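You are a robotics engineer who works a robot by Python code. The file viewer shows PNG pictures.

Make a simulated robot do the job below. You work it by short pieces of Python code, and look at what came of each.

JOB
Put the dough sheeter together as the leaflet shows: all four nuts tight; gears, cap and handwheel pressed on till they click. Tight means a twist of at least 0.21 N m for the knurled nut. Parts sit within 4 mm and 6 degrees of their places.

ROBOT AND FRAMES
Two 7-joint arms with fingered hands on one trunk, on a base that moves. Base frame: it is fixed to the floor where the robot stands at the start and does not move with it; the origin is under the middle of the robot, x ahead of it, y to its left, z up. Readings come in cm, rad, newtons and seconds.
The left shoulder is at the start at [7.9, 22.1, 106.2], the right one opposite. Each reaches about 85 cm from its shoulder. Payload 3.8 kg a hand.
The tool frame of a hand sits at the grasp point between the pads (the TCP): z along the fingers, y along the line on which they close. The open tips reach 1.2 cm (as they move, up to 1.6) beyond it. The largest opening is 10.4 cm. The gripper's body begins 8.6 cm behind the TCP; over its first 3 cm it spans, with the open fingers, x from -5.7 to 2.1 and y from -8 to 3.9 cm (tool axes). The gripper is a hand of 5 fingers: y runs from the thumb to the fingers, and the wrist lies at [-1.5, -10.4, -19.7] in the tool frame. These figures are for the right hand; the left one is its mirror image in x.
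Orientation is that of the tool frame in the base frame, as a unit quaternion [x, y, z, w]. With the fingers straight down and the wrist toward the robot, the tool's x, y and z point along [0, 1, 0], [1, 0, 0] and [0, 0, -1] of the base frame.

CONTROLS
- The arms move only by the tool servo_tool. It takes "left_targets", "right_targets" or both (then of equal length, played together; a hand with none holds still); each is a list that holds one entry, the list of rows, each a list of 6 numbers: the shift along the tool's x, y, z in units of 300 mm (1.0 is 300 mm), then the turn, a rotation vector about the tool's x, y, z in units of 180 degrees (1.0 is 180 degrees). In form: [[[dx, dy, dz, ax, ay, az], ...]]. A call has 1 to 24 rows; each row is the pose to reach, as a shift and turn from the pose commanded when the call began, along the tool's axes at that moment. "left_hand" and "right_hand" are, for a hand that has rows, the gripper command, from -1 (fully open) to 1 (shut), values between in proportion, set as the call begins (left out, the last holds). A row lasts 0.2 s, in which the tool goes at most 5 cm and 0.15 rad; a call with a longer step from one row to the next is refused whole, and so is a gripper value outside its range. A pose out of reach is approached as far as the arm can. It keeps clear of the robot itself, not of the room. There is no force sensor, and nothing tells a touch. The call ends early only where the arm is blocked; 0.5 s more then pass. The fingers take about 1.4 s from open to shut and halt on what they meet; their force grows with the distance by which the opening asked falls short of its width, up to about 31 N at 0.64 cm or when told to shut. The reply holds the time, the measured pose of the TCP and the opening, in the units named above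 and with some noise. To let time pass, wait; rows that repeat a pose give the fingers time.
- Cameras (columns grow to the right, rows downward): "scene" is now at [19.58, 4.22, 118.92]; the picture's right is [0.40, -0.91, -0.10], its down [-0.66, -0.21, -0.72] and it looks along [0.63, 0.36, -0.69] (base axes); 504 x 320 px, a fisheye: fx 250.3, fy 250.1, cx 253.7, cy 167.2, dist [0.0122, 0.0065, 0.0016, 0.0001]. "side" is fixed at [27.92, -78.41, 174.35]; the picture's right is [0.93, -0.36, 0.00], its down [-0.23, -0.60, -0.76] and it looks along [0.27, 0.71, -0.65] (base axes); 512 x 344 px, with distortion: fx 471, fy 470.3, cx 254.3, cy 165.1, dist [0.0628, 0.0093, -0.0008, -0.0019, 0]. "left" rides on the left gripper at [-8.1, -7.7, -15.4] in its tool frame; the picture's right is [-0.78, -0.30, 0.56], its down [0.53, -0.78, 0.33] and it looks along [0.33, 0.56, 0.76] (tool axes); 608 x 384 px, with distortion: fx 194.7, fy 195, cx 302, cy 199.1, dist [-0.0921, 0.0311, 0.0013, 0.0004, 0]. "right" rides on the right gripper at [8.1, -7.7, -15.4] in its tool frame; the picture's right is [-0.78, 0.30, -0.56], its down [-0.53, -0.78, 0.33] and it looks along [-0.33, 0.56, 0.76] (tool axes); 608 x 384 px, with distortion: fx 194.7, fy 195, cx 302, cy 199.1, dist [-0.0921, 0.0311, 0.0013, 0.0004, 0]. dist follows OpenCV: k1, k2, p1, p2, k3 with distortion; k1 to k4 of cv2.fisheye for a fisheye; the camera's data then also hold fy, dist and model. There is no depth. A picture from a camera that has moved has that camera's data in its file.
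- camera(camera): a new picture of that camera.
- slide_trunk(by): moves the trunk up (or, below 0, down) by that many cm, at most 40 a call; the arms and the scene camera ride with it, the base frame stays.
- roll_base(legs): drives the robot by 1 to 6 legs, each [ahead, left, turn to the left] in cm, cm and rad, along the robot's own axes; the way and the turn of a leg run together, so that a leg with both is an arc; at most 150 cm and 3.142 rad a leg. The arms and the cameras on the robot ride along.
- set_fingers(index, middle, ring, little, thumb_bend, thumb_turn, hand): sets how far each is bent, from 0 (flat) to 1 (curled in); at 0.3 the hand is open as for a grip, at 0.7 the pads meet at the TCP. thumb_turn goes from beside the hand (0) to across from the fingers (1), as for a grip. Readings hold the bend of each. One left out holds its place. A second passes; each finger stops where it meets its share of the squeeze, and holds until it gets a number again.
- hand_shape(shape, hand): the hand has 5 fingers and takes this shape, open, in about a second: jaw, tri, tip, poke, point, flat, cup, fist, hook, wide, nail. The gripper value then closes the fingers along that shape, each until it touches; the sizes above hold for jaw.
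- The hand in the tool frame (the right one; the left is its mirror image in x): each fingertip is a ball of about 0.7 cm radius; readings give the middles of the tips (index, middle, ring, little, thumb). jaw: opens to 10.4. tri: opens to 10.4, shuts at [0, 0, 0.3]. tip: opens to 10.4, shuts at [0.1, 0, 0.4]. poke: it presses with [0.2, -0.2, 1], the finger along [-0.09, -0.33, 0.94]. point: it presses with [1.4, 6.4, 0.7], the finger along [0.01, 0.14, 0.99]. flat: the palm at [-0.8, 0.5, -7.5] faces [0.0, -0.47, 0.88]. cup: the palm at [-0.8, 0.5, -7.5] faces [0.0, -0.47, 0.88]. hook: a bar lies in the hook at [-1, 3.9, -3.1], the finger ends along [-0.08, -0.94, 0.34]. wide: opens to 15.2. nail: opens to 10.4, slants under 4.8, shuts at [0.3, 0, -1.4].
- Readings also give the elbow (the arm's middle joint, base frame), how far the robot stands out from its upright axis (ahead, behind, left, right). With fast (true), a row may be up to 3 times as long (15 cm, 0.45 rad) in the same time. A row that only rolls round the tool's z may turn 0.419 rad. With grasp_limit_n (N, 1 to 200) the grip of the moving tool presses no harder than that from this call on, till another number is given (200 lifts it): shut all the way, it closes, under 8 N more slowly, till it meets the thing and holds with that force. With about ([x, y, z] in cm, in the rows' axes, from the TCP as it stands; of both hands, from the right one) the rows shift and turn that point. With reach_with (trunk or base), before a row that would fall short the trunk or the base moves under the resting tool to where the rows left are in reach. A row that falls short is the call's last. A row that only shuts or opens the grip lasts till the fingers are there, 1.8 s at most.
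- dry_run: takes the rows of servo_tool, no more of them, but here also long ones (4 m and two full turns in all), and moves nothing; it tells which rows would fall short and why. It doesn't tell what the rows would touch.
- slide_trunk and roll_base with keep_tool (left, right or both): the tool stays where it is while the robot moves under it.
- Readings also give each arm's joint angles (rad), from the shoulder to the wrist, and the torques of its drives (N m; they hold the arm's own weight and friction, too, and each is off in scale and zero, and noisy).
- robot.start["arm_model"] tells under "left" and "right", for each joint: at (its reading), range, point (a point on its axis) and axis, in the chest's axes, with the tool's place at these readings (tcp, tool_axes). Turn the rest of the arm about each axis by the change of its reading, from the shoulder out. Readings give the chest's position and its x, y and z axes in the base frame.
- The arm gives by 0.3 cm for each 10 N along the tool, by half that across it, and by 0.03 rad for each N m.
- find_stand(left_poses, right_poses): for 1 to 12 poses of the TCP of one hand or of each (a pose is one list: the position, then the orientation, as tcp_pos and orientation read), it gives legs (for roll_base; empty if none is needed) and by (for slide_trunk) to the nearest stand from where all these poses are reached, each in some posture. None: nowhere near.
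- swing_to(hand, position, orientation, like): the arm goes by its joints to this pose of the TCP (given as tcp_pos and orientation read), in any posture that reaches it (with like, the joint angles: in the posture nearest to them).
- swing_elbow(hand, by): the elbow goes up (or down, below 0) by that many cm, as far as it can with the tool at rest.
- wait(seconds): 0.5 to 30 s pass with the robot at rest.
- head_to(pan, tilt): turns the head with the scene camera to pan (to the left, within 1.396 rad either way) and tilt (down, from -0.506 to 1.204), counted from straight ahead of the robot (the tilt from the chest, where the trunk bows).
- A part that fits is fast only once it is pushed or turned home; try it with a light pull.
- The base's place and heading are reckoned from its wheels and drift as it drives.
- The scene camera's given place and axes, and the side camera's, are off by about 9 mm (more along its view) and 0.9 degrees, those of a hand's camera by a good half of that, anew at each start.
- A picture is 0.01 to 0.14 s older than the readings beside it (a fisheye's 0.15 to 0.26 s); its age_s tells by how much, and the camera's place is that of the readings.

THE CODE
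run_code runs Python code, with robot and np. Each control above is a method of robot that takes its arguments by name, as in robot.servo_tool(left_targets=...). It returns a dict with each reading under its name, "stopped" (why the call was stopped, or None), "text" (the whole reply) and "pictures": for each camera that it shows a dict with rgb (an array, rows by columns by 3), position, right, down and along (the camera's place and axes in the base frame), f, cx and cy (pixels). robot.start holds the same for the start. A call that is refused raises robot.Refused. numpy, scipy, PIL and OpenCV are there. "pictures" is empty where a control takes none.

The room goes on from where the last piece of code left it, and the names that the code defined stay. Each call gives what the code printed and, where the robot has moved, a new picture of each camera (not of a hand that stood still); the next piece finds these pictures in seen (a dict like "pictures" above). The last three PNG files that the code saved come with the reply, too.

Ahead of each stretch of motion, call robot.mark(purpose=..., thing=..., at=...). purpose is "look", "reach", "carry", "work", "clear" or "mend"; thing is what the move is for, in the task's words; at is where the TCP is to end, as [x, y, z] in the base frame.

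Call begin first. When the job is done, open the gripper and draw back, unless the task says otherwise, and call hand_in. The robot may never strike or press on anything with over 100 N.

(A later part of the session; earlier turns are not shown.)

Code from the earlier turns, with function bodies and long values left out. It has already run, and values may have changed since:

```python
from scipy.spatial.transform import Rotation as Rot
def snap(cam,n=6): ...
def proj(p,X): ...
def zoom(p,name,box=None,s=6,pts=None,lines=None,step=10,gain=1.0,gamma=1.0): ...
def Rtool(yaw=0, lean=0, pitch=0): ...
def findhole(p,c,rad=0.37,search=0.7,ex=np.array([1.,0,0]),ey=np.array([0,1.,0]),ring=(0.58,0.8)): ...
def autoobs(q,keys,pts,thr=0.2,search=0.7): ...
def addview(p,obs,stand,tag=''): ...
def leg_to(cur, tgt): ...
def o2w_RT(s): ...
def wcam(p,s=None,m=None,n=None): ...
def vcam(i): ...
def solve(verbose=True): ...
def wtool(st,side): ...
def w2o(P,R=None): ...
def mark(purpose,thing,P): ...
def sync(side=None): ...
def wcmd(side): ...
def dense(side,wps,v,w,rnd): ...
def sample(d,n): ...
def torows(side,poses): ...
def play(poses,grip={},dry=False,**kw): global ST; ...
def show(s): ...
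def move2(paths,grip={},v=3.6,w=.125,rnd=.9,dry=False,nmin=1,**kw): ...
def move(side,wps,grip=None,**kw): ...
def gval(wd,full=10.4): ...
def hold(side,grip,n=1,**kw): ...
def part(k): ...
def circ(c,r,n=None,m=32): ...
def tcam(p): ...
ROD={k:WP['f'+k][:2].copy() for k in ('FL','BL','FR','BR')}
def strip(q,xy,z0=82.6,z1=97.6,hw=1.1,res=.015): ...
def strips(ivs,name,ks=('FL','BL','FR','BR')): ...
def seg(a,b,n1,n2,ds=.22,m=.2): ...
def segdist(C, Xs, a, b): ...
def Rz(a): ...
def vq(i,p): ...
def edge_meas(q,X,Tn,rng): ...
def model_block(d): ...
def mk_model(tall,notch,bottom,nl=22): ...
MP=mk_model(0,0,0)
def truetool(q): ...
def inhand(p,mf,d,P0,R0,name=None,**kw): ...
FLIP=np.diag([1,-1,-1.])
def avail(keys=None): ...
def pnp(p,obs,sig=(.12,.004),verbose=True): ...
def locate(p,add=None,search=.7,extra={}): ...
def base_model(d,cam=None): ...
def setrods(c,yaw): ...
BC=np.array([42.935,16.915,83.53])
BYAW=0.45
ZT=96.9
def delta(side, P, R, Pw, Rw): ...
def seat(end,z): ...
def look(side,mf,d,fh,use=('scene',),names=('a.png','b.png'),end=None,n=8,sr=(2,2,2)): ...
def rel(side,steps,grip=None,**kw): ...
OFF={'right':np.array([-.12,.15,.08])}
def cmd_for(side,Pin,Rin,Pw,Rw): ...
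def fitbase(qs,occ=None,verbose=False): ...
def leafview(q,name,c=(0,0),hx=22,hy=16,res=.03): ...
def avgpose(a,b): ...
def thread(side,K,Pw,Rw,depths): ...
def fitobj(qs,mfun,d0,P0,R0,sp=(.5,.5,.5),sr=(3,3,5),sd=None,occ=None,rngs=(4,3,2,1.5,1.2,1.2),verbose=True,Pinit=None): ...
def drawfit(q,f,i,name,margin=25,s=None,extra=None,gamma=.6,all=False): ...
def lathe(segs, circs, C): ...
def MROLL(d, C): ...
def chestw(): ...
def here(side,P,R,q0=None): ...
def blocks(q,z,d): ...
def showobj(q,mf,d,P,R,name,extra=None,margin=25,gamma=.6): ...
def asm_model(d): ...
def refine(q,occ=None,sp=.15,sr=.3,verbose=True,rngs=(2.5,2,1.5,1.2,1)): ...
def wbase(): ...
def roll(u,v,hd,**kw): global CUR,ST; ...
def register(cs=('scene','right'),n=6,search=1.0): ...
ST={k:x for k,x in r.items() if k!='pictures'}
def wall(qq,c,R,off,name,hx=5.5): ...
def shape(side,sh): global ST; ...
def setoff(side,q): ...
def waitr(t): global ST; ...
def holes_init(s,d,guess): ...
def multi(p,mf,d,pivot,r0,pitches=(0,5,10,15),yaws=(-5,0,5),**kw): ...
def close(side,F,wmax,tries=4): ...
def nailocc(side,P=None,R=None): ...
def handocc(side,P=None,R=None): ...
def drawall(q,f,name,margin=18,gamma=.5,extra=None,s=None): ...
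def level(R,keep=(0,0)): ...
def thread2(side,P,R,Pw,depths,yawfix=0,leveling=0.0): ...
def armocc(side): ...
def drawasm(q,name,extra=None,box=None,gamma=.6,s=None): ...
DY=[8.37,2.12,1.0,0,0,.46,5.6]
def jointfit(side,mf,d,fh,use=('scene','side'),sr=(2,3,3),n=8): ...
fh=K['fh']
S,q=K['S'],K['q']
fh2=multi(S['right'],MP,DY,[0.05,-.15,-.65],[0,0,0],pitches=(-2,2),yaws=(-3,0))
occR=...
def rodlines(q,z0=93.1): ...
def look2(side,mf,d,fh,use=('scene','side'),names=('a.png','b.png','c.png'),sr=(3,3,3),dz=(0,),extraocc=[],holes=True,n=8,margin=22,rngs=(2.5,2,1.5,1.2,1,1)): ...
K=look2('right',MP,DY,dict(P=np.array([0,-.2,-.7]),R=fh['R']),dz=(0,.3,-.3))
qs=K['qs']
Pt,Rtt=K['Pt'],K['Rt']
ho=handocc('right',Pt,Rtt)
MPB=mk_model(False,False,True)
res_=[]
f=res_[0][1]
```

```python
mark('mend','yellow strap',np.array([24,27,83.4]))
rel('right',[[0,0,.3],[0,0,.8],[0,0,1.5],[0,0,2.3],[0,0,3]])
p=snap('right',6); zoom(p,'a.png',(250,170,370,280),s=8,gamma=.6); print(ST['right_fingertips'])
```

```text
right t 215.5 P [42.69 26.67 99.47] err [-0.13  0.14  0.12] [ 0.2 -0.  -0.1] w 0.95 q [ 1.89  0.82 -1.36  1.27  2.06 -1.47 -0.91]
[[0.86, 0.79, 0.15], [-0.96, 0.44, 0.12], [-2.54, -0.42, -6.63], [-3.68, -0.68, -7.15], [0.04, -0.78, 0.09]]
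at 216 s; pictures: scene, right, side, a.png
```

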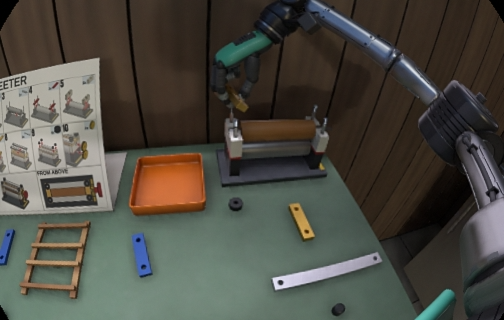

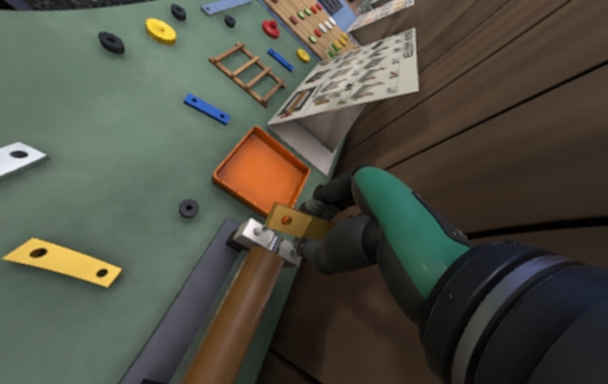

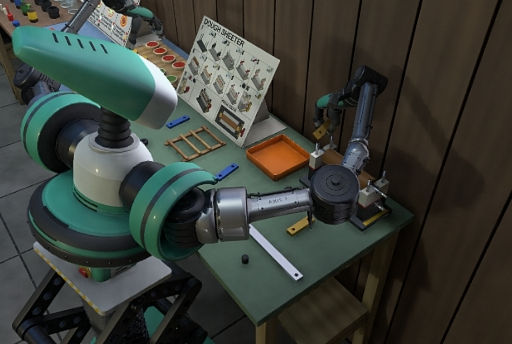

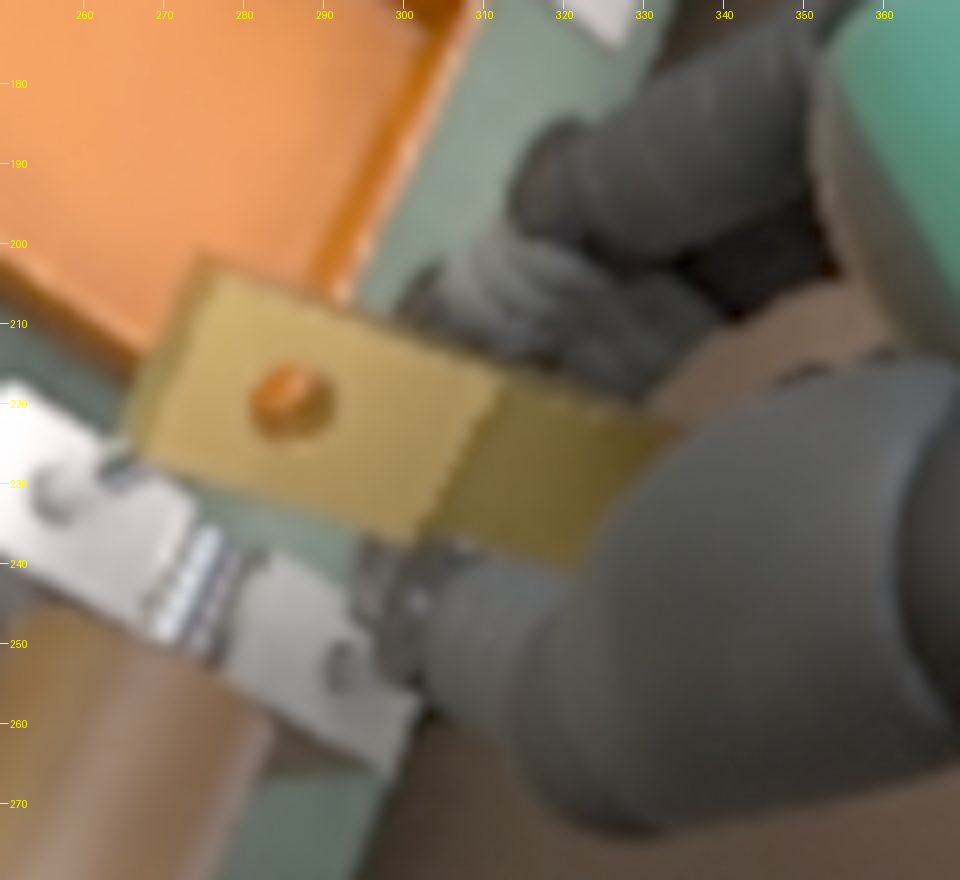

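```python
P0,R0=wcmd('right'); Rg=Rtool(78); Pg=np.array([23.5,27,83.25])
here('right',Pg,Rg)
move('right',[(P0+[-9,0,0],R0),(Pg+[0,0,6],Rg),(Pg,Rg,.5)],v=2.8)
hold('right',gval(3.6))
print(ST['right_fingertips'])
S={c_:snap(c_,8) for c_ in ('right','scene','side')}
q={c_:locate(S[c_]) for c_ in S}
Pt,Rtt=setoff('right',q['right'])
best=None
for yw in (-15,-8,0,8):
  for dv in (-.5,0,.5):
    f=fitobj([q[c_] for c_ in S],MP,DY,np.array([Pt[0],Pt[1]+dv,83.15]),Rz(180+yw),occ=handocc('right',Pt,Rtt),sr=(.5,.5,6),sp=(.5,.5,.05),verbose=False)
    sc=sum((np.linalg.norm(proj(q[c_],X[k])-t,axis=1)<.4).sum() for c_,X,k,t in zip(S,f['Xs'],f['k'],f['tg']) if len(k))
    if best is None or sc>best[0]: best=(sc,f)
fy=best[1]; print(best[0],fy['P'],np.degrees(np.arctan2(-fy['R'][1,0],-fy['R'][0,0])))
for c_,nm in zip(S,('a.png','b.png')): drawall(q[c_],fy,nm)
```

```text
right [23.5 27.  83.2] err 0.0 0.0 d 31 [ 1.37  1.38 -1.28  2.3   1.6  -0.9  -0.31] elbow [  6. -12. 105.]
right t 219.2 P [23.49 26.92 83.43] err [-0.01 -0.08  0.18] [ 0.   0.  -0.1] w 0.9 q [ 1.58  1.39 -1.5   2.31  1.63 -0.87 -0.31]
right t 220.9 P [23.51 26.94 83.4 ] err [ 0.01 -0.06  0.15] [ 0.   0.  -0.1] w 3.76 q [ 1.58  1.39 -1.5   2.31  1.63 -0.86 -0.31]
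[[0.95, 2.43, 0.38], [-0.86, 2.48, 0.4], [-2.46, -0.76, -5.75], [-3.75, -0.76, -6.28], [0.03, -2.58, 0.34]]
 pnp right 4 med 0.06 max 0.8 [ 0.18 -0.04  0.02] [-0.9 -2.6 -2.4]
 pnp scene 7 med 0.05 max 0.1 [ 0.08 -0.07 -0.  ] [-0.4 -2.4 -0.2]
 pnp side 8 med 0.11 max 0.2 [0. 0. 0.] [ 0. -0. -0.]
 off [ 0.13 -0.04  0.19] [ 0.04 -0.16 -0.11]
181 [23.412 27.454 83.153] -4.798841321598748
at 221 s; pictures: scene, right, side, a.png, b.png
```

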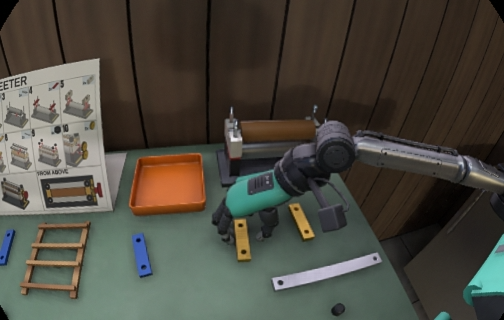

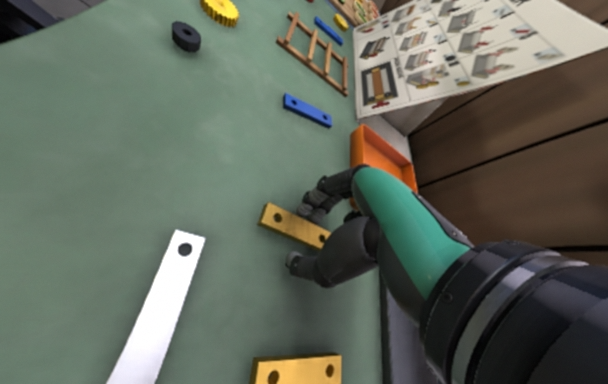

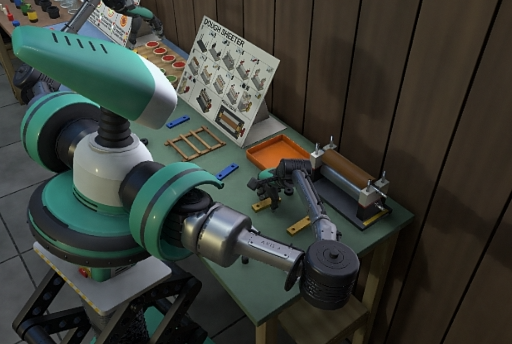

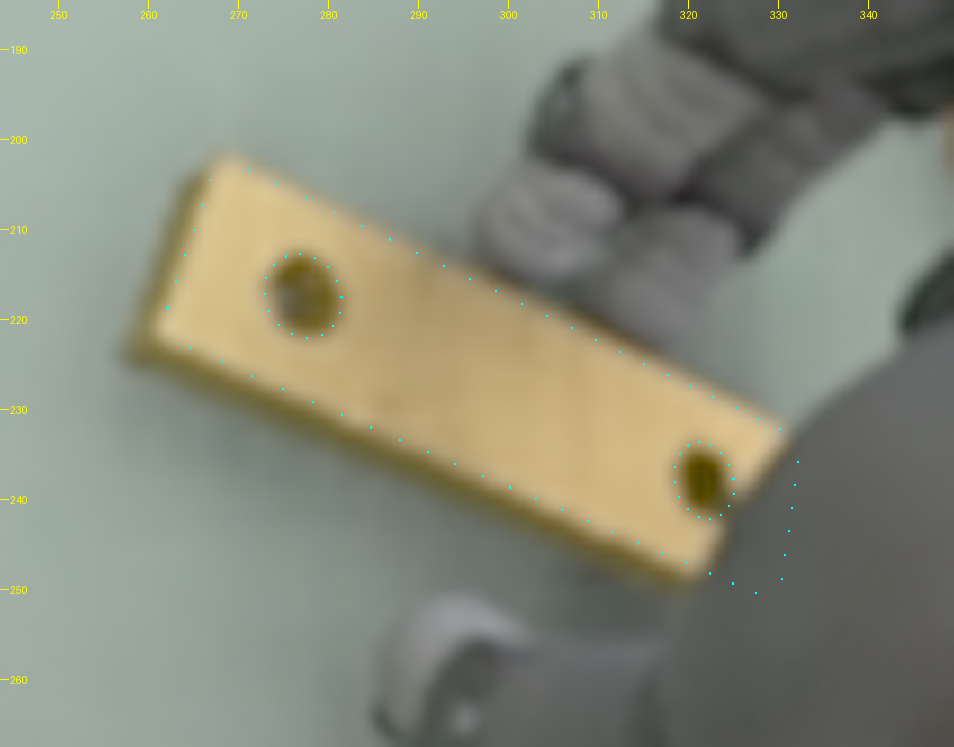

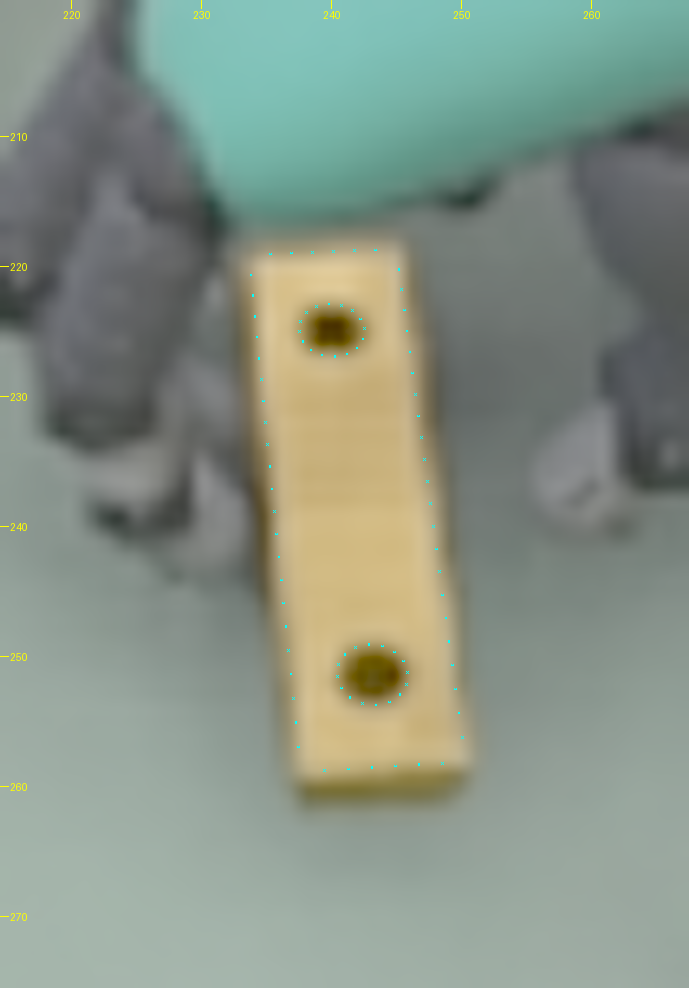

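```python
c=fy['P']; a=np.degrees(np.arctan2(-fy['R'][1,0],-fy['R'][0,0]))
XO=1.4
Rg=Rtool(a+90); Pg=np.r_[c[:2],83.21]-XO*Rg[:,0]+.1*Rg[:,1]-OFF['right']
P0,R0=wcmd('right')
move('right',[(P0*[.7,.3,1]+Pg*[.3,.7,0]+[0,0,.1],Rtool(a+87)),(Pg,Rg)],v=.8,w=.05,nmin=4)
close('right',10,2.3)
mark('carry','yellow strap',seat('L',95.5))
rel('right',[[0,0,.4],[0,0,1.2],[0,0,2.5],[0,0,4.5]])
fh=dict(P=np.array([XO,-.15,.05]),R=FLIP)
fh=multi(snap('right',6),MP,DY,fh['P'],[0,0,0],pitches=(0,4),yaws=(-4,0,4))
g=jointfit('right',MP,DY,fh)
for c_,nm in zip(g['q'],('a.png','b.png')): drawall(g['q'][c_],g['f'],nm)
```

```text
right t 222.4 P [24.57 27.25 83.21] err [-0.12 -0.23  0.19] [ 0.1 -0.   0.1] w 3.7 q [ 1.61  1.32 -1.53  2.21  1.75 -0.9  -0.51]
right t 223.1 P [24.56 27.28 83.24] err [-0.12 -0.2   0.22] [0.1 0.1 0.1] w 2.41 q [ 1.61  1.32 -1.53  2.21  1.75 -0.9  -0.51]
  w 1.88
[[0.9, 1.38, 0.42], [-0.77, 1.48, 0.41], [-2.53, -0.69, -5.64], [-3.55, -0.76, -6.18], [0.02, -2.0, 0.34]]
right t 224.9 P [24.54 27.36 87.61] err [-0.15 -0.12  0.09] [0.  0.  0.1] w 1.54 q [ 1.66  1.33 -1.45  2.22  1.82 -0.99 -0.48]
 best 41 in tool [ 1.25 -0.41  0.2 ] rot [0.3 3.4 1.3]
 pnp right 6 med 0.15 max 0.3 [-0.07 -0.17 -0.05] [-3.  -1.1  0. ]
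 pnp scene 8 med 0.08 max 0.3 [ 0.11 -0.07  0.01] [-0.2 -1.4  0. ]
 pnp side 8 med 0.09 max 0.3 [0. 0. 0.] [ 0. -0. -0.]
 off [ 0.09 -0.03  0.11] [-0.06 -0.12  0.13]
fit n [50, 79, 48] med 0.11 px dP [ 0.03 -0.05 -0.13] dR [-0.8 -0.5  0.2] sd [0.02 0.01 0.02] [0.9 0.4 0.2] d 
 joint in tool [ 1.27 -0.36  0.33] [-0.5  2.9  1.5]
at 225 s; pictures: scene, right, side, a.png, b.png
```

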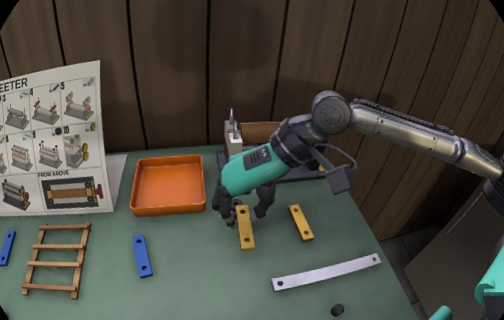

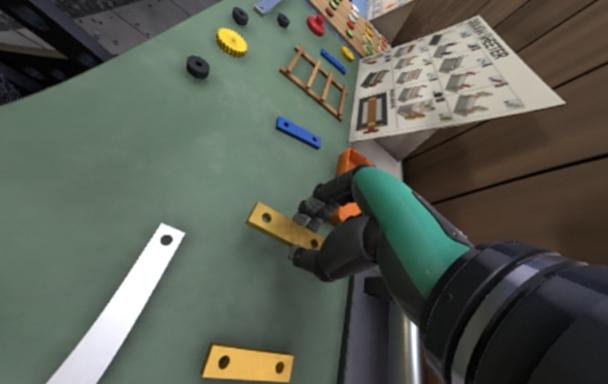

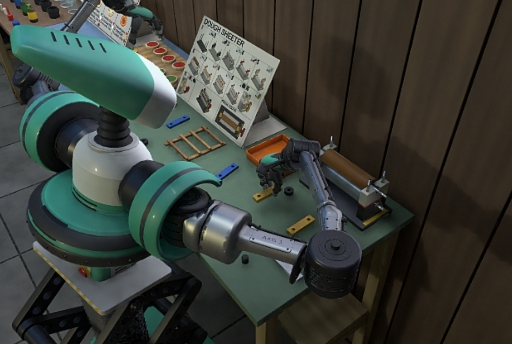

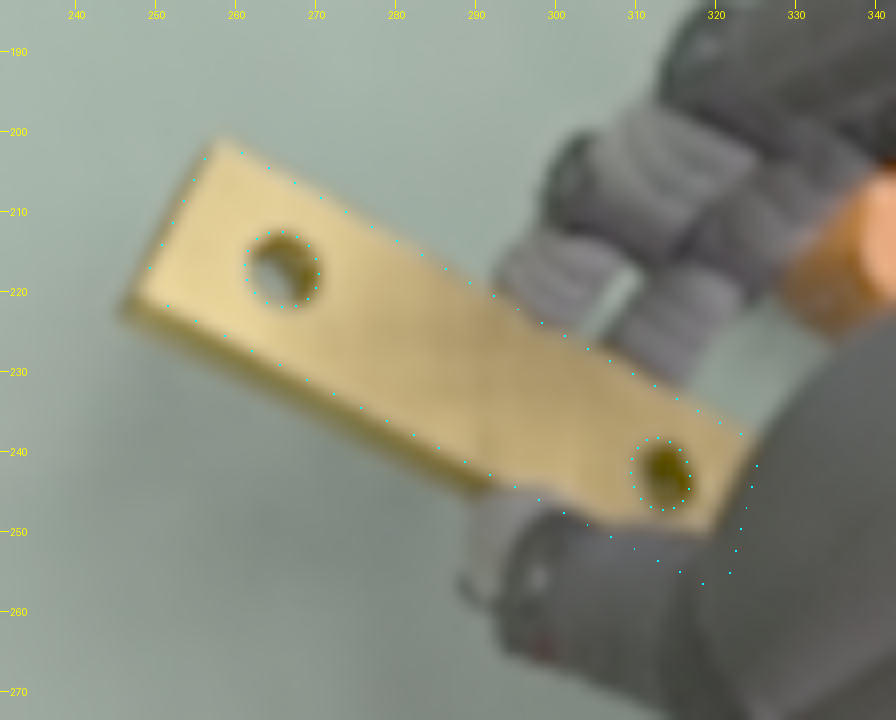

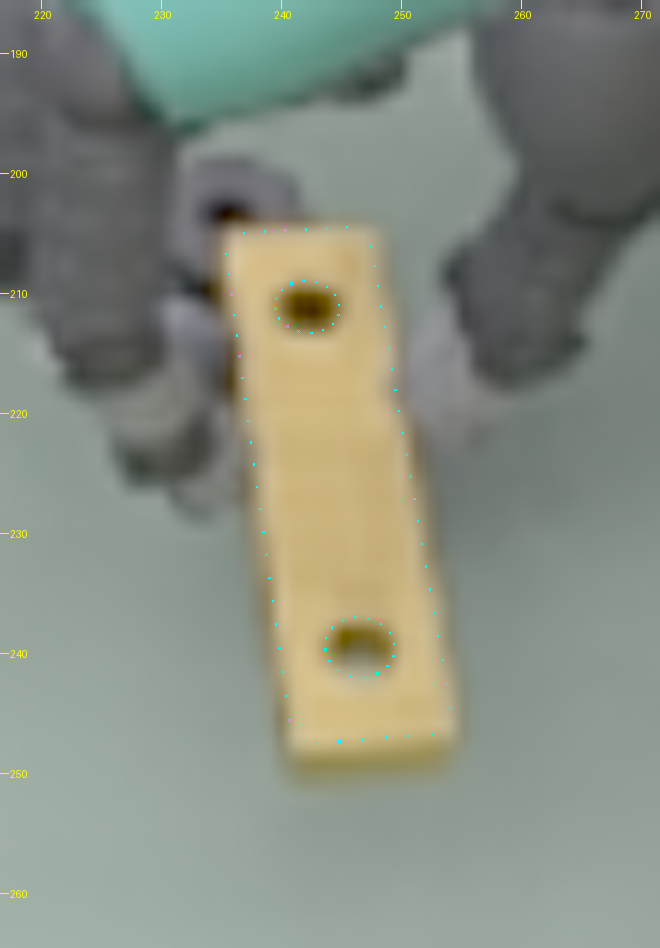

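```python
ZT=96.95
OFF['right']=np.array([0,.06,.1])
T=cmd_for('right',g['P'],g['R'],seat('L',ZT+1.0+.5),Rz(BYAW+180)); here('right',*T)
P0,R0=wcmd('right')
move('right',[(P0+[3,0,9],R0),(T[0]+[-7,0,1.4],T[1]),(T[0]+[0,0,.8],T[1],.6),(T[0],T[1],.3)],v=3.0,rnd=.6)
K=look2('right',MP,DY,g)
```

```text
right [44.2 26.7 98.6] err 0.0 0.0 d 55 [ 1.75  0.74 -1.16  1.16  1.92 -1.55 -0.86] elbow [ 19.   2. 108.]
right t 227.8 P [43.91 26.73 98.6 ] err [-0.25  0.02 -0.02] [ 0.2 -0.1  0.1] w 1.54 q [ 1.88  0.77 -1.36  1.18  2.06 -1.48 -0.88]
 pnp right 8 med 0.07 max 0.7 [0.22 0.   0.03] [-2.4  2.4  0.1]
 pnp scene 8 med 0.03 max 0.1 [ 0.13 -0.08  0.02] [-0.1 -1.3 -0.7]
 pnp side 7 med 0.09 max 0.2 [0. 0. 0.] [ 0. -0. -0.]
 true-cmd [0.01 0.05 0.23] [ 0.03  0.31 -0.  ]
 score 128 P [42.86 26.38 98.69] tilt [-0.9 -0.1] in tool [ 1.29 -0.4   0.24] [-0.6  4.1 -0.3]
 bottom holes off [[0.01, -0.14], [0.01, 0.04]] z [97.74 97.64]
at 228 s; pictures: scene, right, side, a.png, b.png, c.png
```

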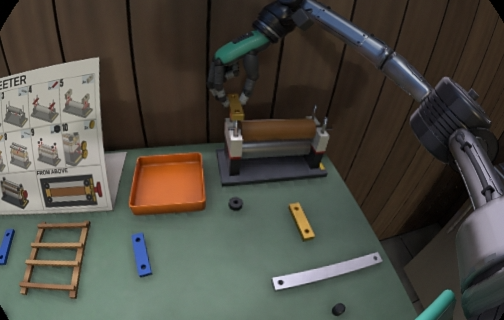

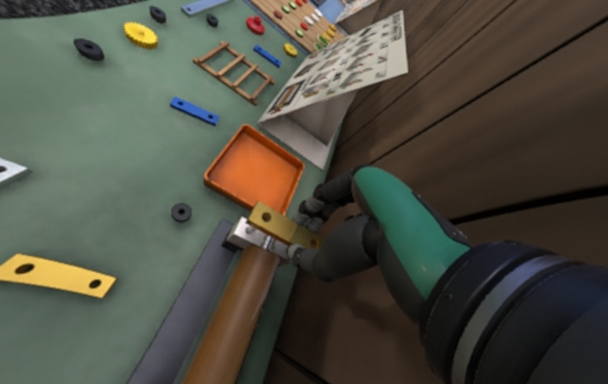

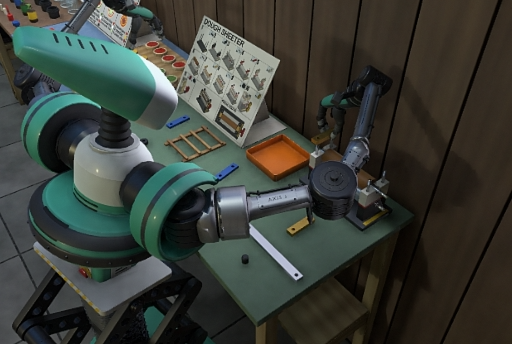

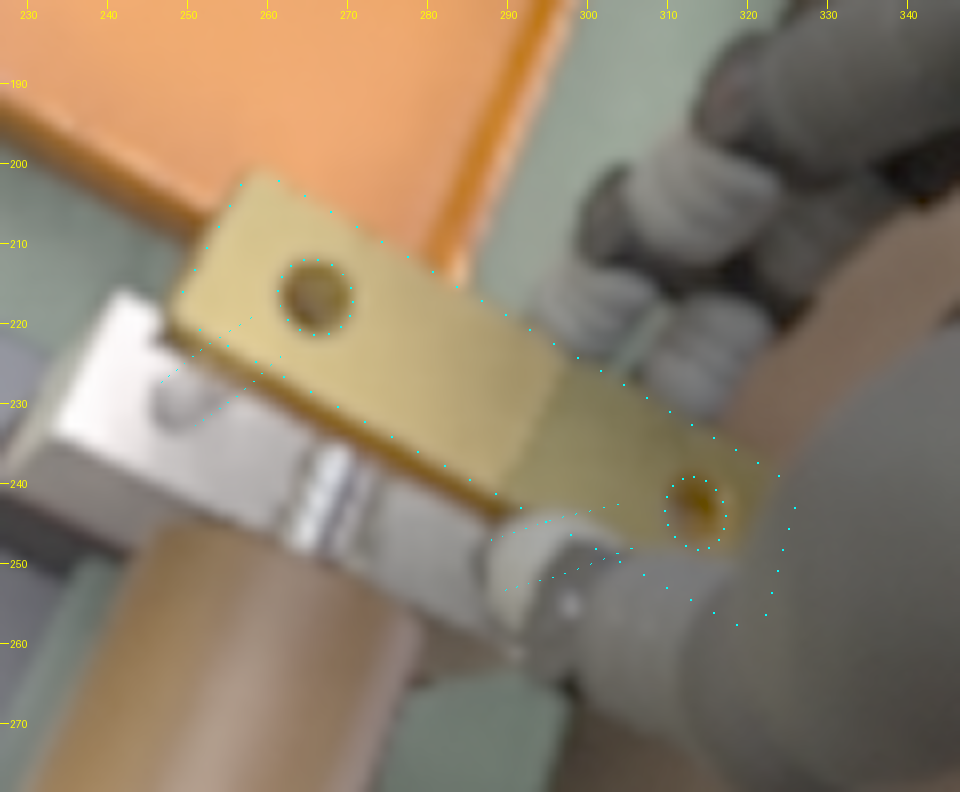

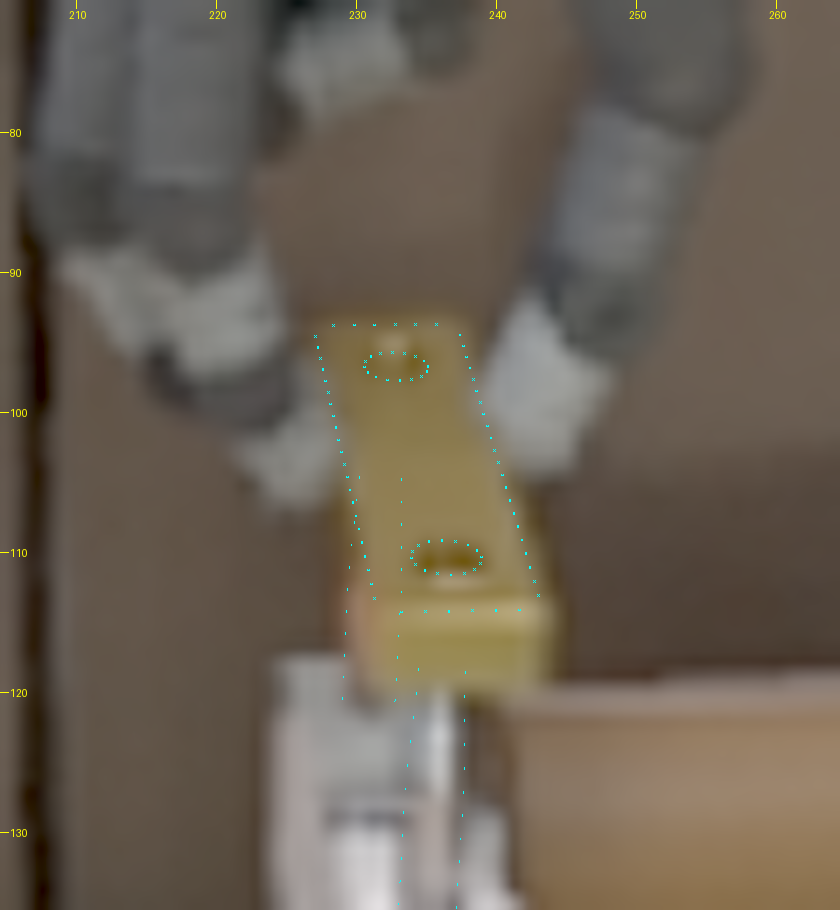

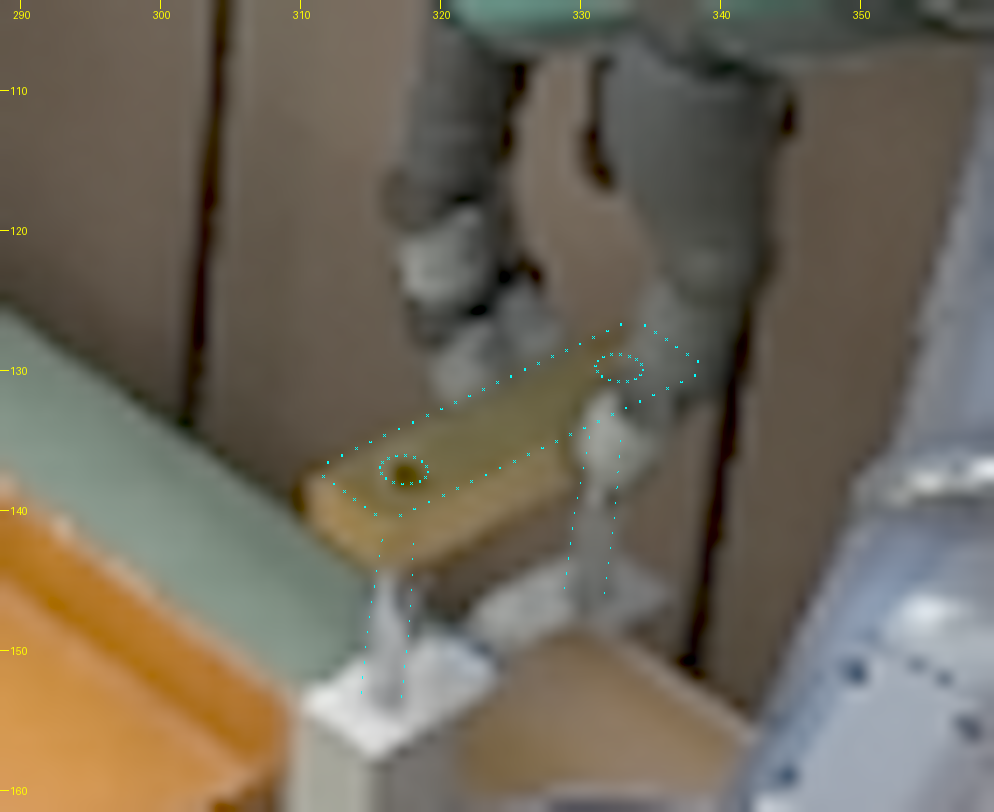

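```python
f=K['f']; g=K['fh']
r=thread2('right',f['P']+f['R']@[0,0,-1.0],f['R'],seat('L',0)+[-.02,-.02,0],[0.05,.25,.5,.7,.9,1.1],leveling=.5)
print(ST['right_joint torques'])
K=look2('right',MP,DY,g,dz=(0,.3))
```

```text
corr [-0.04  0.07 -0.01] [-0.   0.5  1.8]
right t 229.3 P [44.02 26.77 97.55] err [-0.09 -0.01  0.04] [ 0.3  0.1 -0.3] w 1.55 q [ 1.86  0.76 -1.36  1.16  2.06 -1.48 -0.92]
[19.61, 0.47, 9.66, 0.02, 0.97, 0.51, 0.04]
 pnp right 8 med 0.08 max 0.8 [0.17 0.05 0.01] [-2.5  0.2 -0.9]
 pnp scene 8 med 0.04 max 0.1 [ 0.12 -0.09  0.01] [ 0.1 -1.4 -0.5]
 pnp side 7 med 0.08 max 0.2 [0. 0. 0.] [ 0. -0. -0.]
 true-cmd [0.09 0.13 0.25] [ 0.08  0.2  -0.37]
 score 141 P [42.92 26.53 97.56] tilt [-0.5 -0.5] in tool [ 1.28 -0.38  0.28] [-1.  4. -0.]
 bottom holes off [[0.07, 0.09], [0.07, 0.11]] z [96.58 96.53]
at 229 s; pictures: scene, right, side, a.png, b.png, c.png
```

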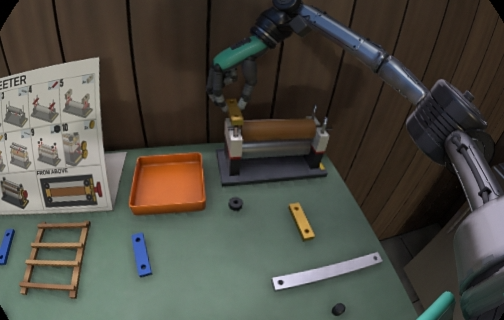

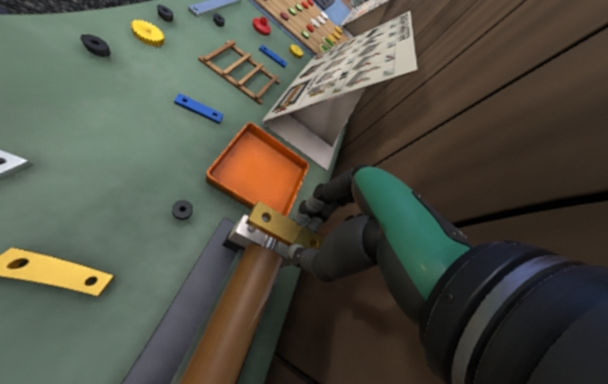

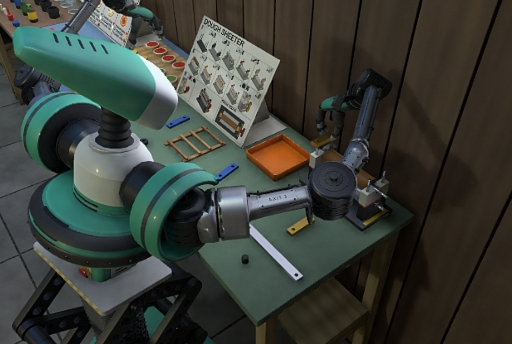

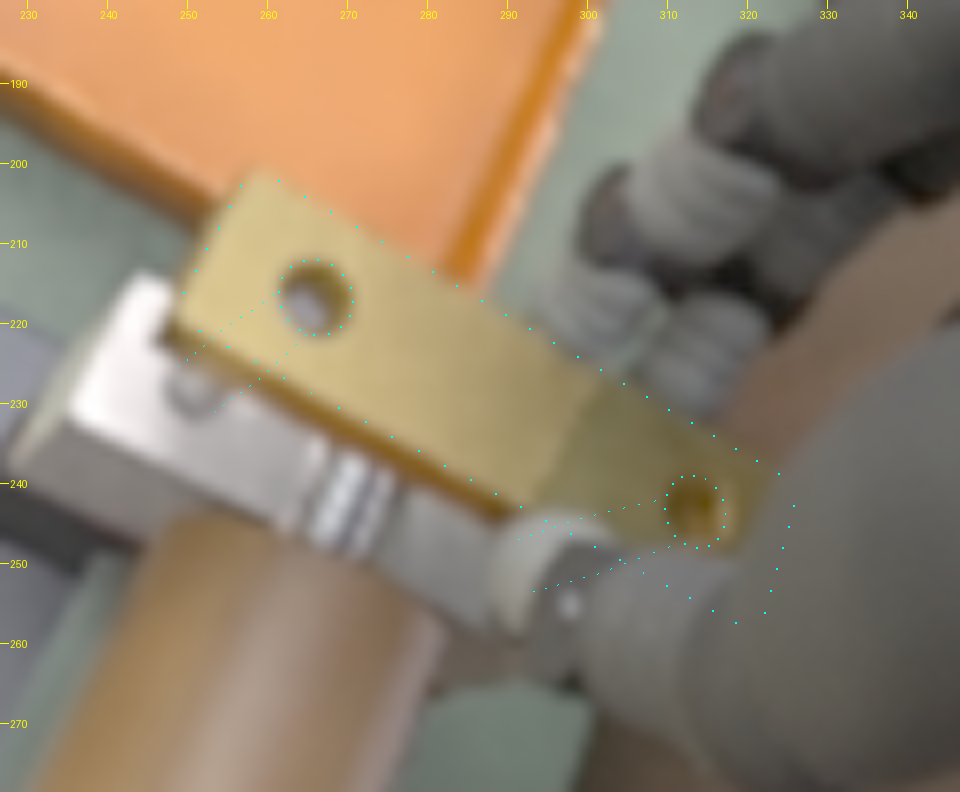

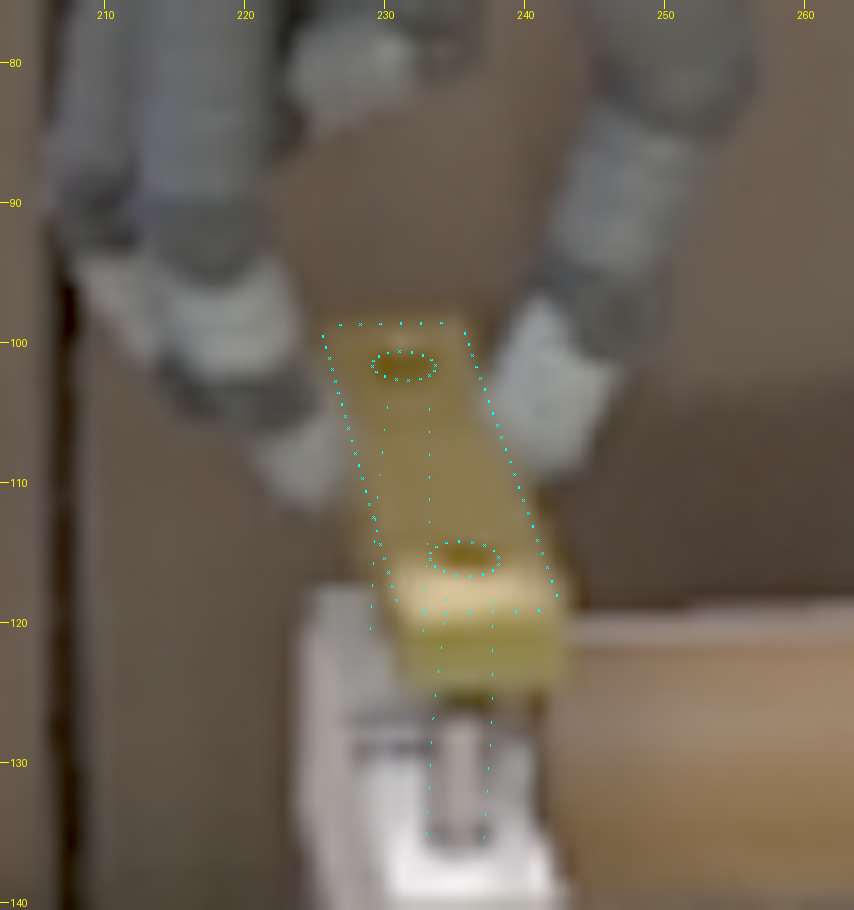

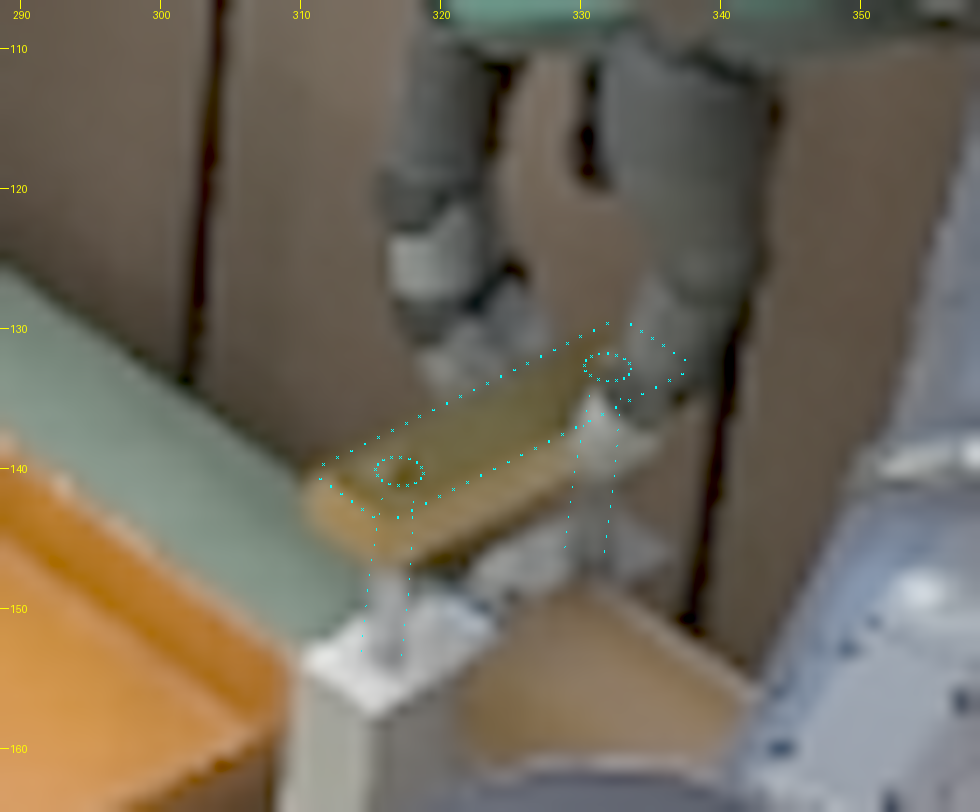

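```python
rel('right',[[-.03,-.06,-.5],[-.04,-.08,-1.1],[-.04,-.08,-1.7],[-.04,-.08,-2.2]])
print(ST['right_joint torques'])
P0,R0=wcmd('right'); mark('clear','yellow strap',P0+[0,0,4])
hold('right',gval(3.2))
c,a=part('Y2'); Rg=Rtool(a+90); Pg=np.r_[c[:2],83.2]-XO*Rg[:,0]
rel('right',[[0,0,1.5],[0,0,3.6]])
mark('reach','yellow strap',Pg)
P0,R0=wcmd('right')
move('right',[(P0+[-8,-3,.3],R0),(Pg+[1,0,9],Rg),(Pg+[0,0,4.5],Rg,.7)])
S={c_:snap(c_,8) for c_ in ('right','scene','side')}
q={c_:locate(S[c_]) for c_ in S}
Pt,Rtt=setoff('right',q['right'])
fy=fitobj([q['right'],q['scene']],MP,DY,c,Rz(a+180),occ=handocc('right',Pt,Rtt),sr=(.5,.5,3),sp=(.4,.4,.1))
print(fy['P'],np.degrees(np.arctan2(-fy['R'][1,0],-fy['R'][0,0])))
drawall(q['right'],fy,'a.png')
showobj(q['side'],MP,DY,seat('L',94.05),Rz(BYAW),'b.png'); showobj(q['scene'],MP,DY,seat('L',94.05),Rz(BYAW),'c.png')
```

```text
right t 230.5 P [44.   26.71 95.33] err [-0.08  0.01  0.02] [0.3 0.1 0.2] w 1.54 q [ 1.82  0.78 -1.38  1.18  2.06 -1.44 -0.95]
[18.44, 0.45, 8.95, -0.51, 0.86, -0.15, -0.03]
right t 232.0 P [43.76 26.71 95.35] err [-0.32  0.01  0.04] [0.2 0.2 0.3] w 3.78 q [ 1.82  0.78 -1.38  1.18  2.06 -1.44 -0.95]
right t 232.9 P [44.09 26.59 99.01] err [ 0.01 -0.11  0.1 ] [0.3 0.2 0.3] w 3.36 q [ 1.87  0.75 -1.35  1.13  2.06 -1.52 -0.92]
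right t 235.5 P [26.85 15.55 87.72] err [-0.15  0.02  0.02] [-0.1  0.2  0.2] w 3.36 q [ 1.6   1.54 -1.38  2.04  2.1  -1.2  -1.02]
 pnp right 6 med 0.09 max 0.3 [ 0.08 -0.01  0.02] [-2.2 -3.9 -1.4]
 pnp scene 7 med 0.03 max 0.1 [ 0.1  -0.1  -0.03] [ 0.2 -2.1 -0.3]
 pnp side 8 med 0.08 max 0.3 [0. 0. 0.] [ 0. -0. -0.]
 off [0.03 0.04 0.18] [-0.13 -0.14  0.07]
fit n [67, 70] med 0.09 px dP [-0.02  0.01 -0.01] dR [-0.3  0.1 -0.2] sd [0.01 0.01 0.02] [0.4 0.3 0.2] d 
[25.612 15.457 83.148] 2.4422094480825405
at 236 s; pictures: scene, right, side, a.png, b.png, c.png
```

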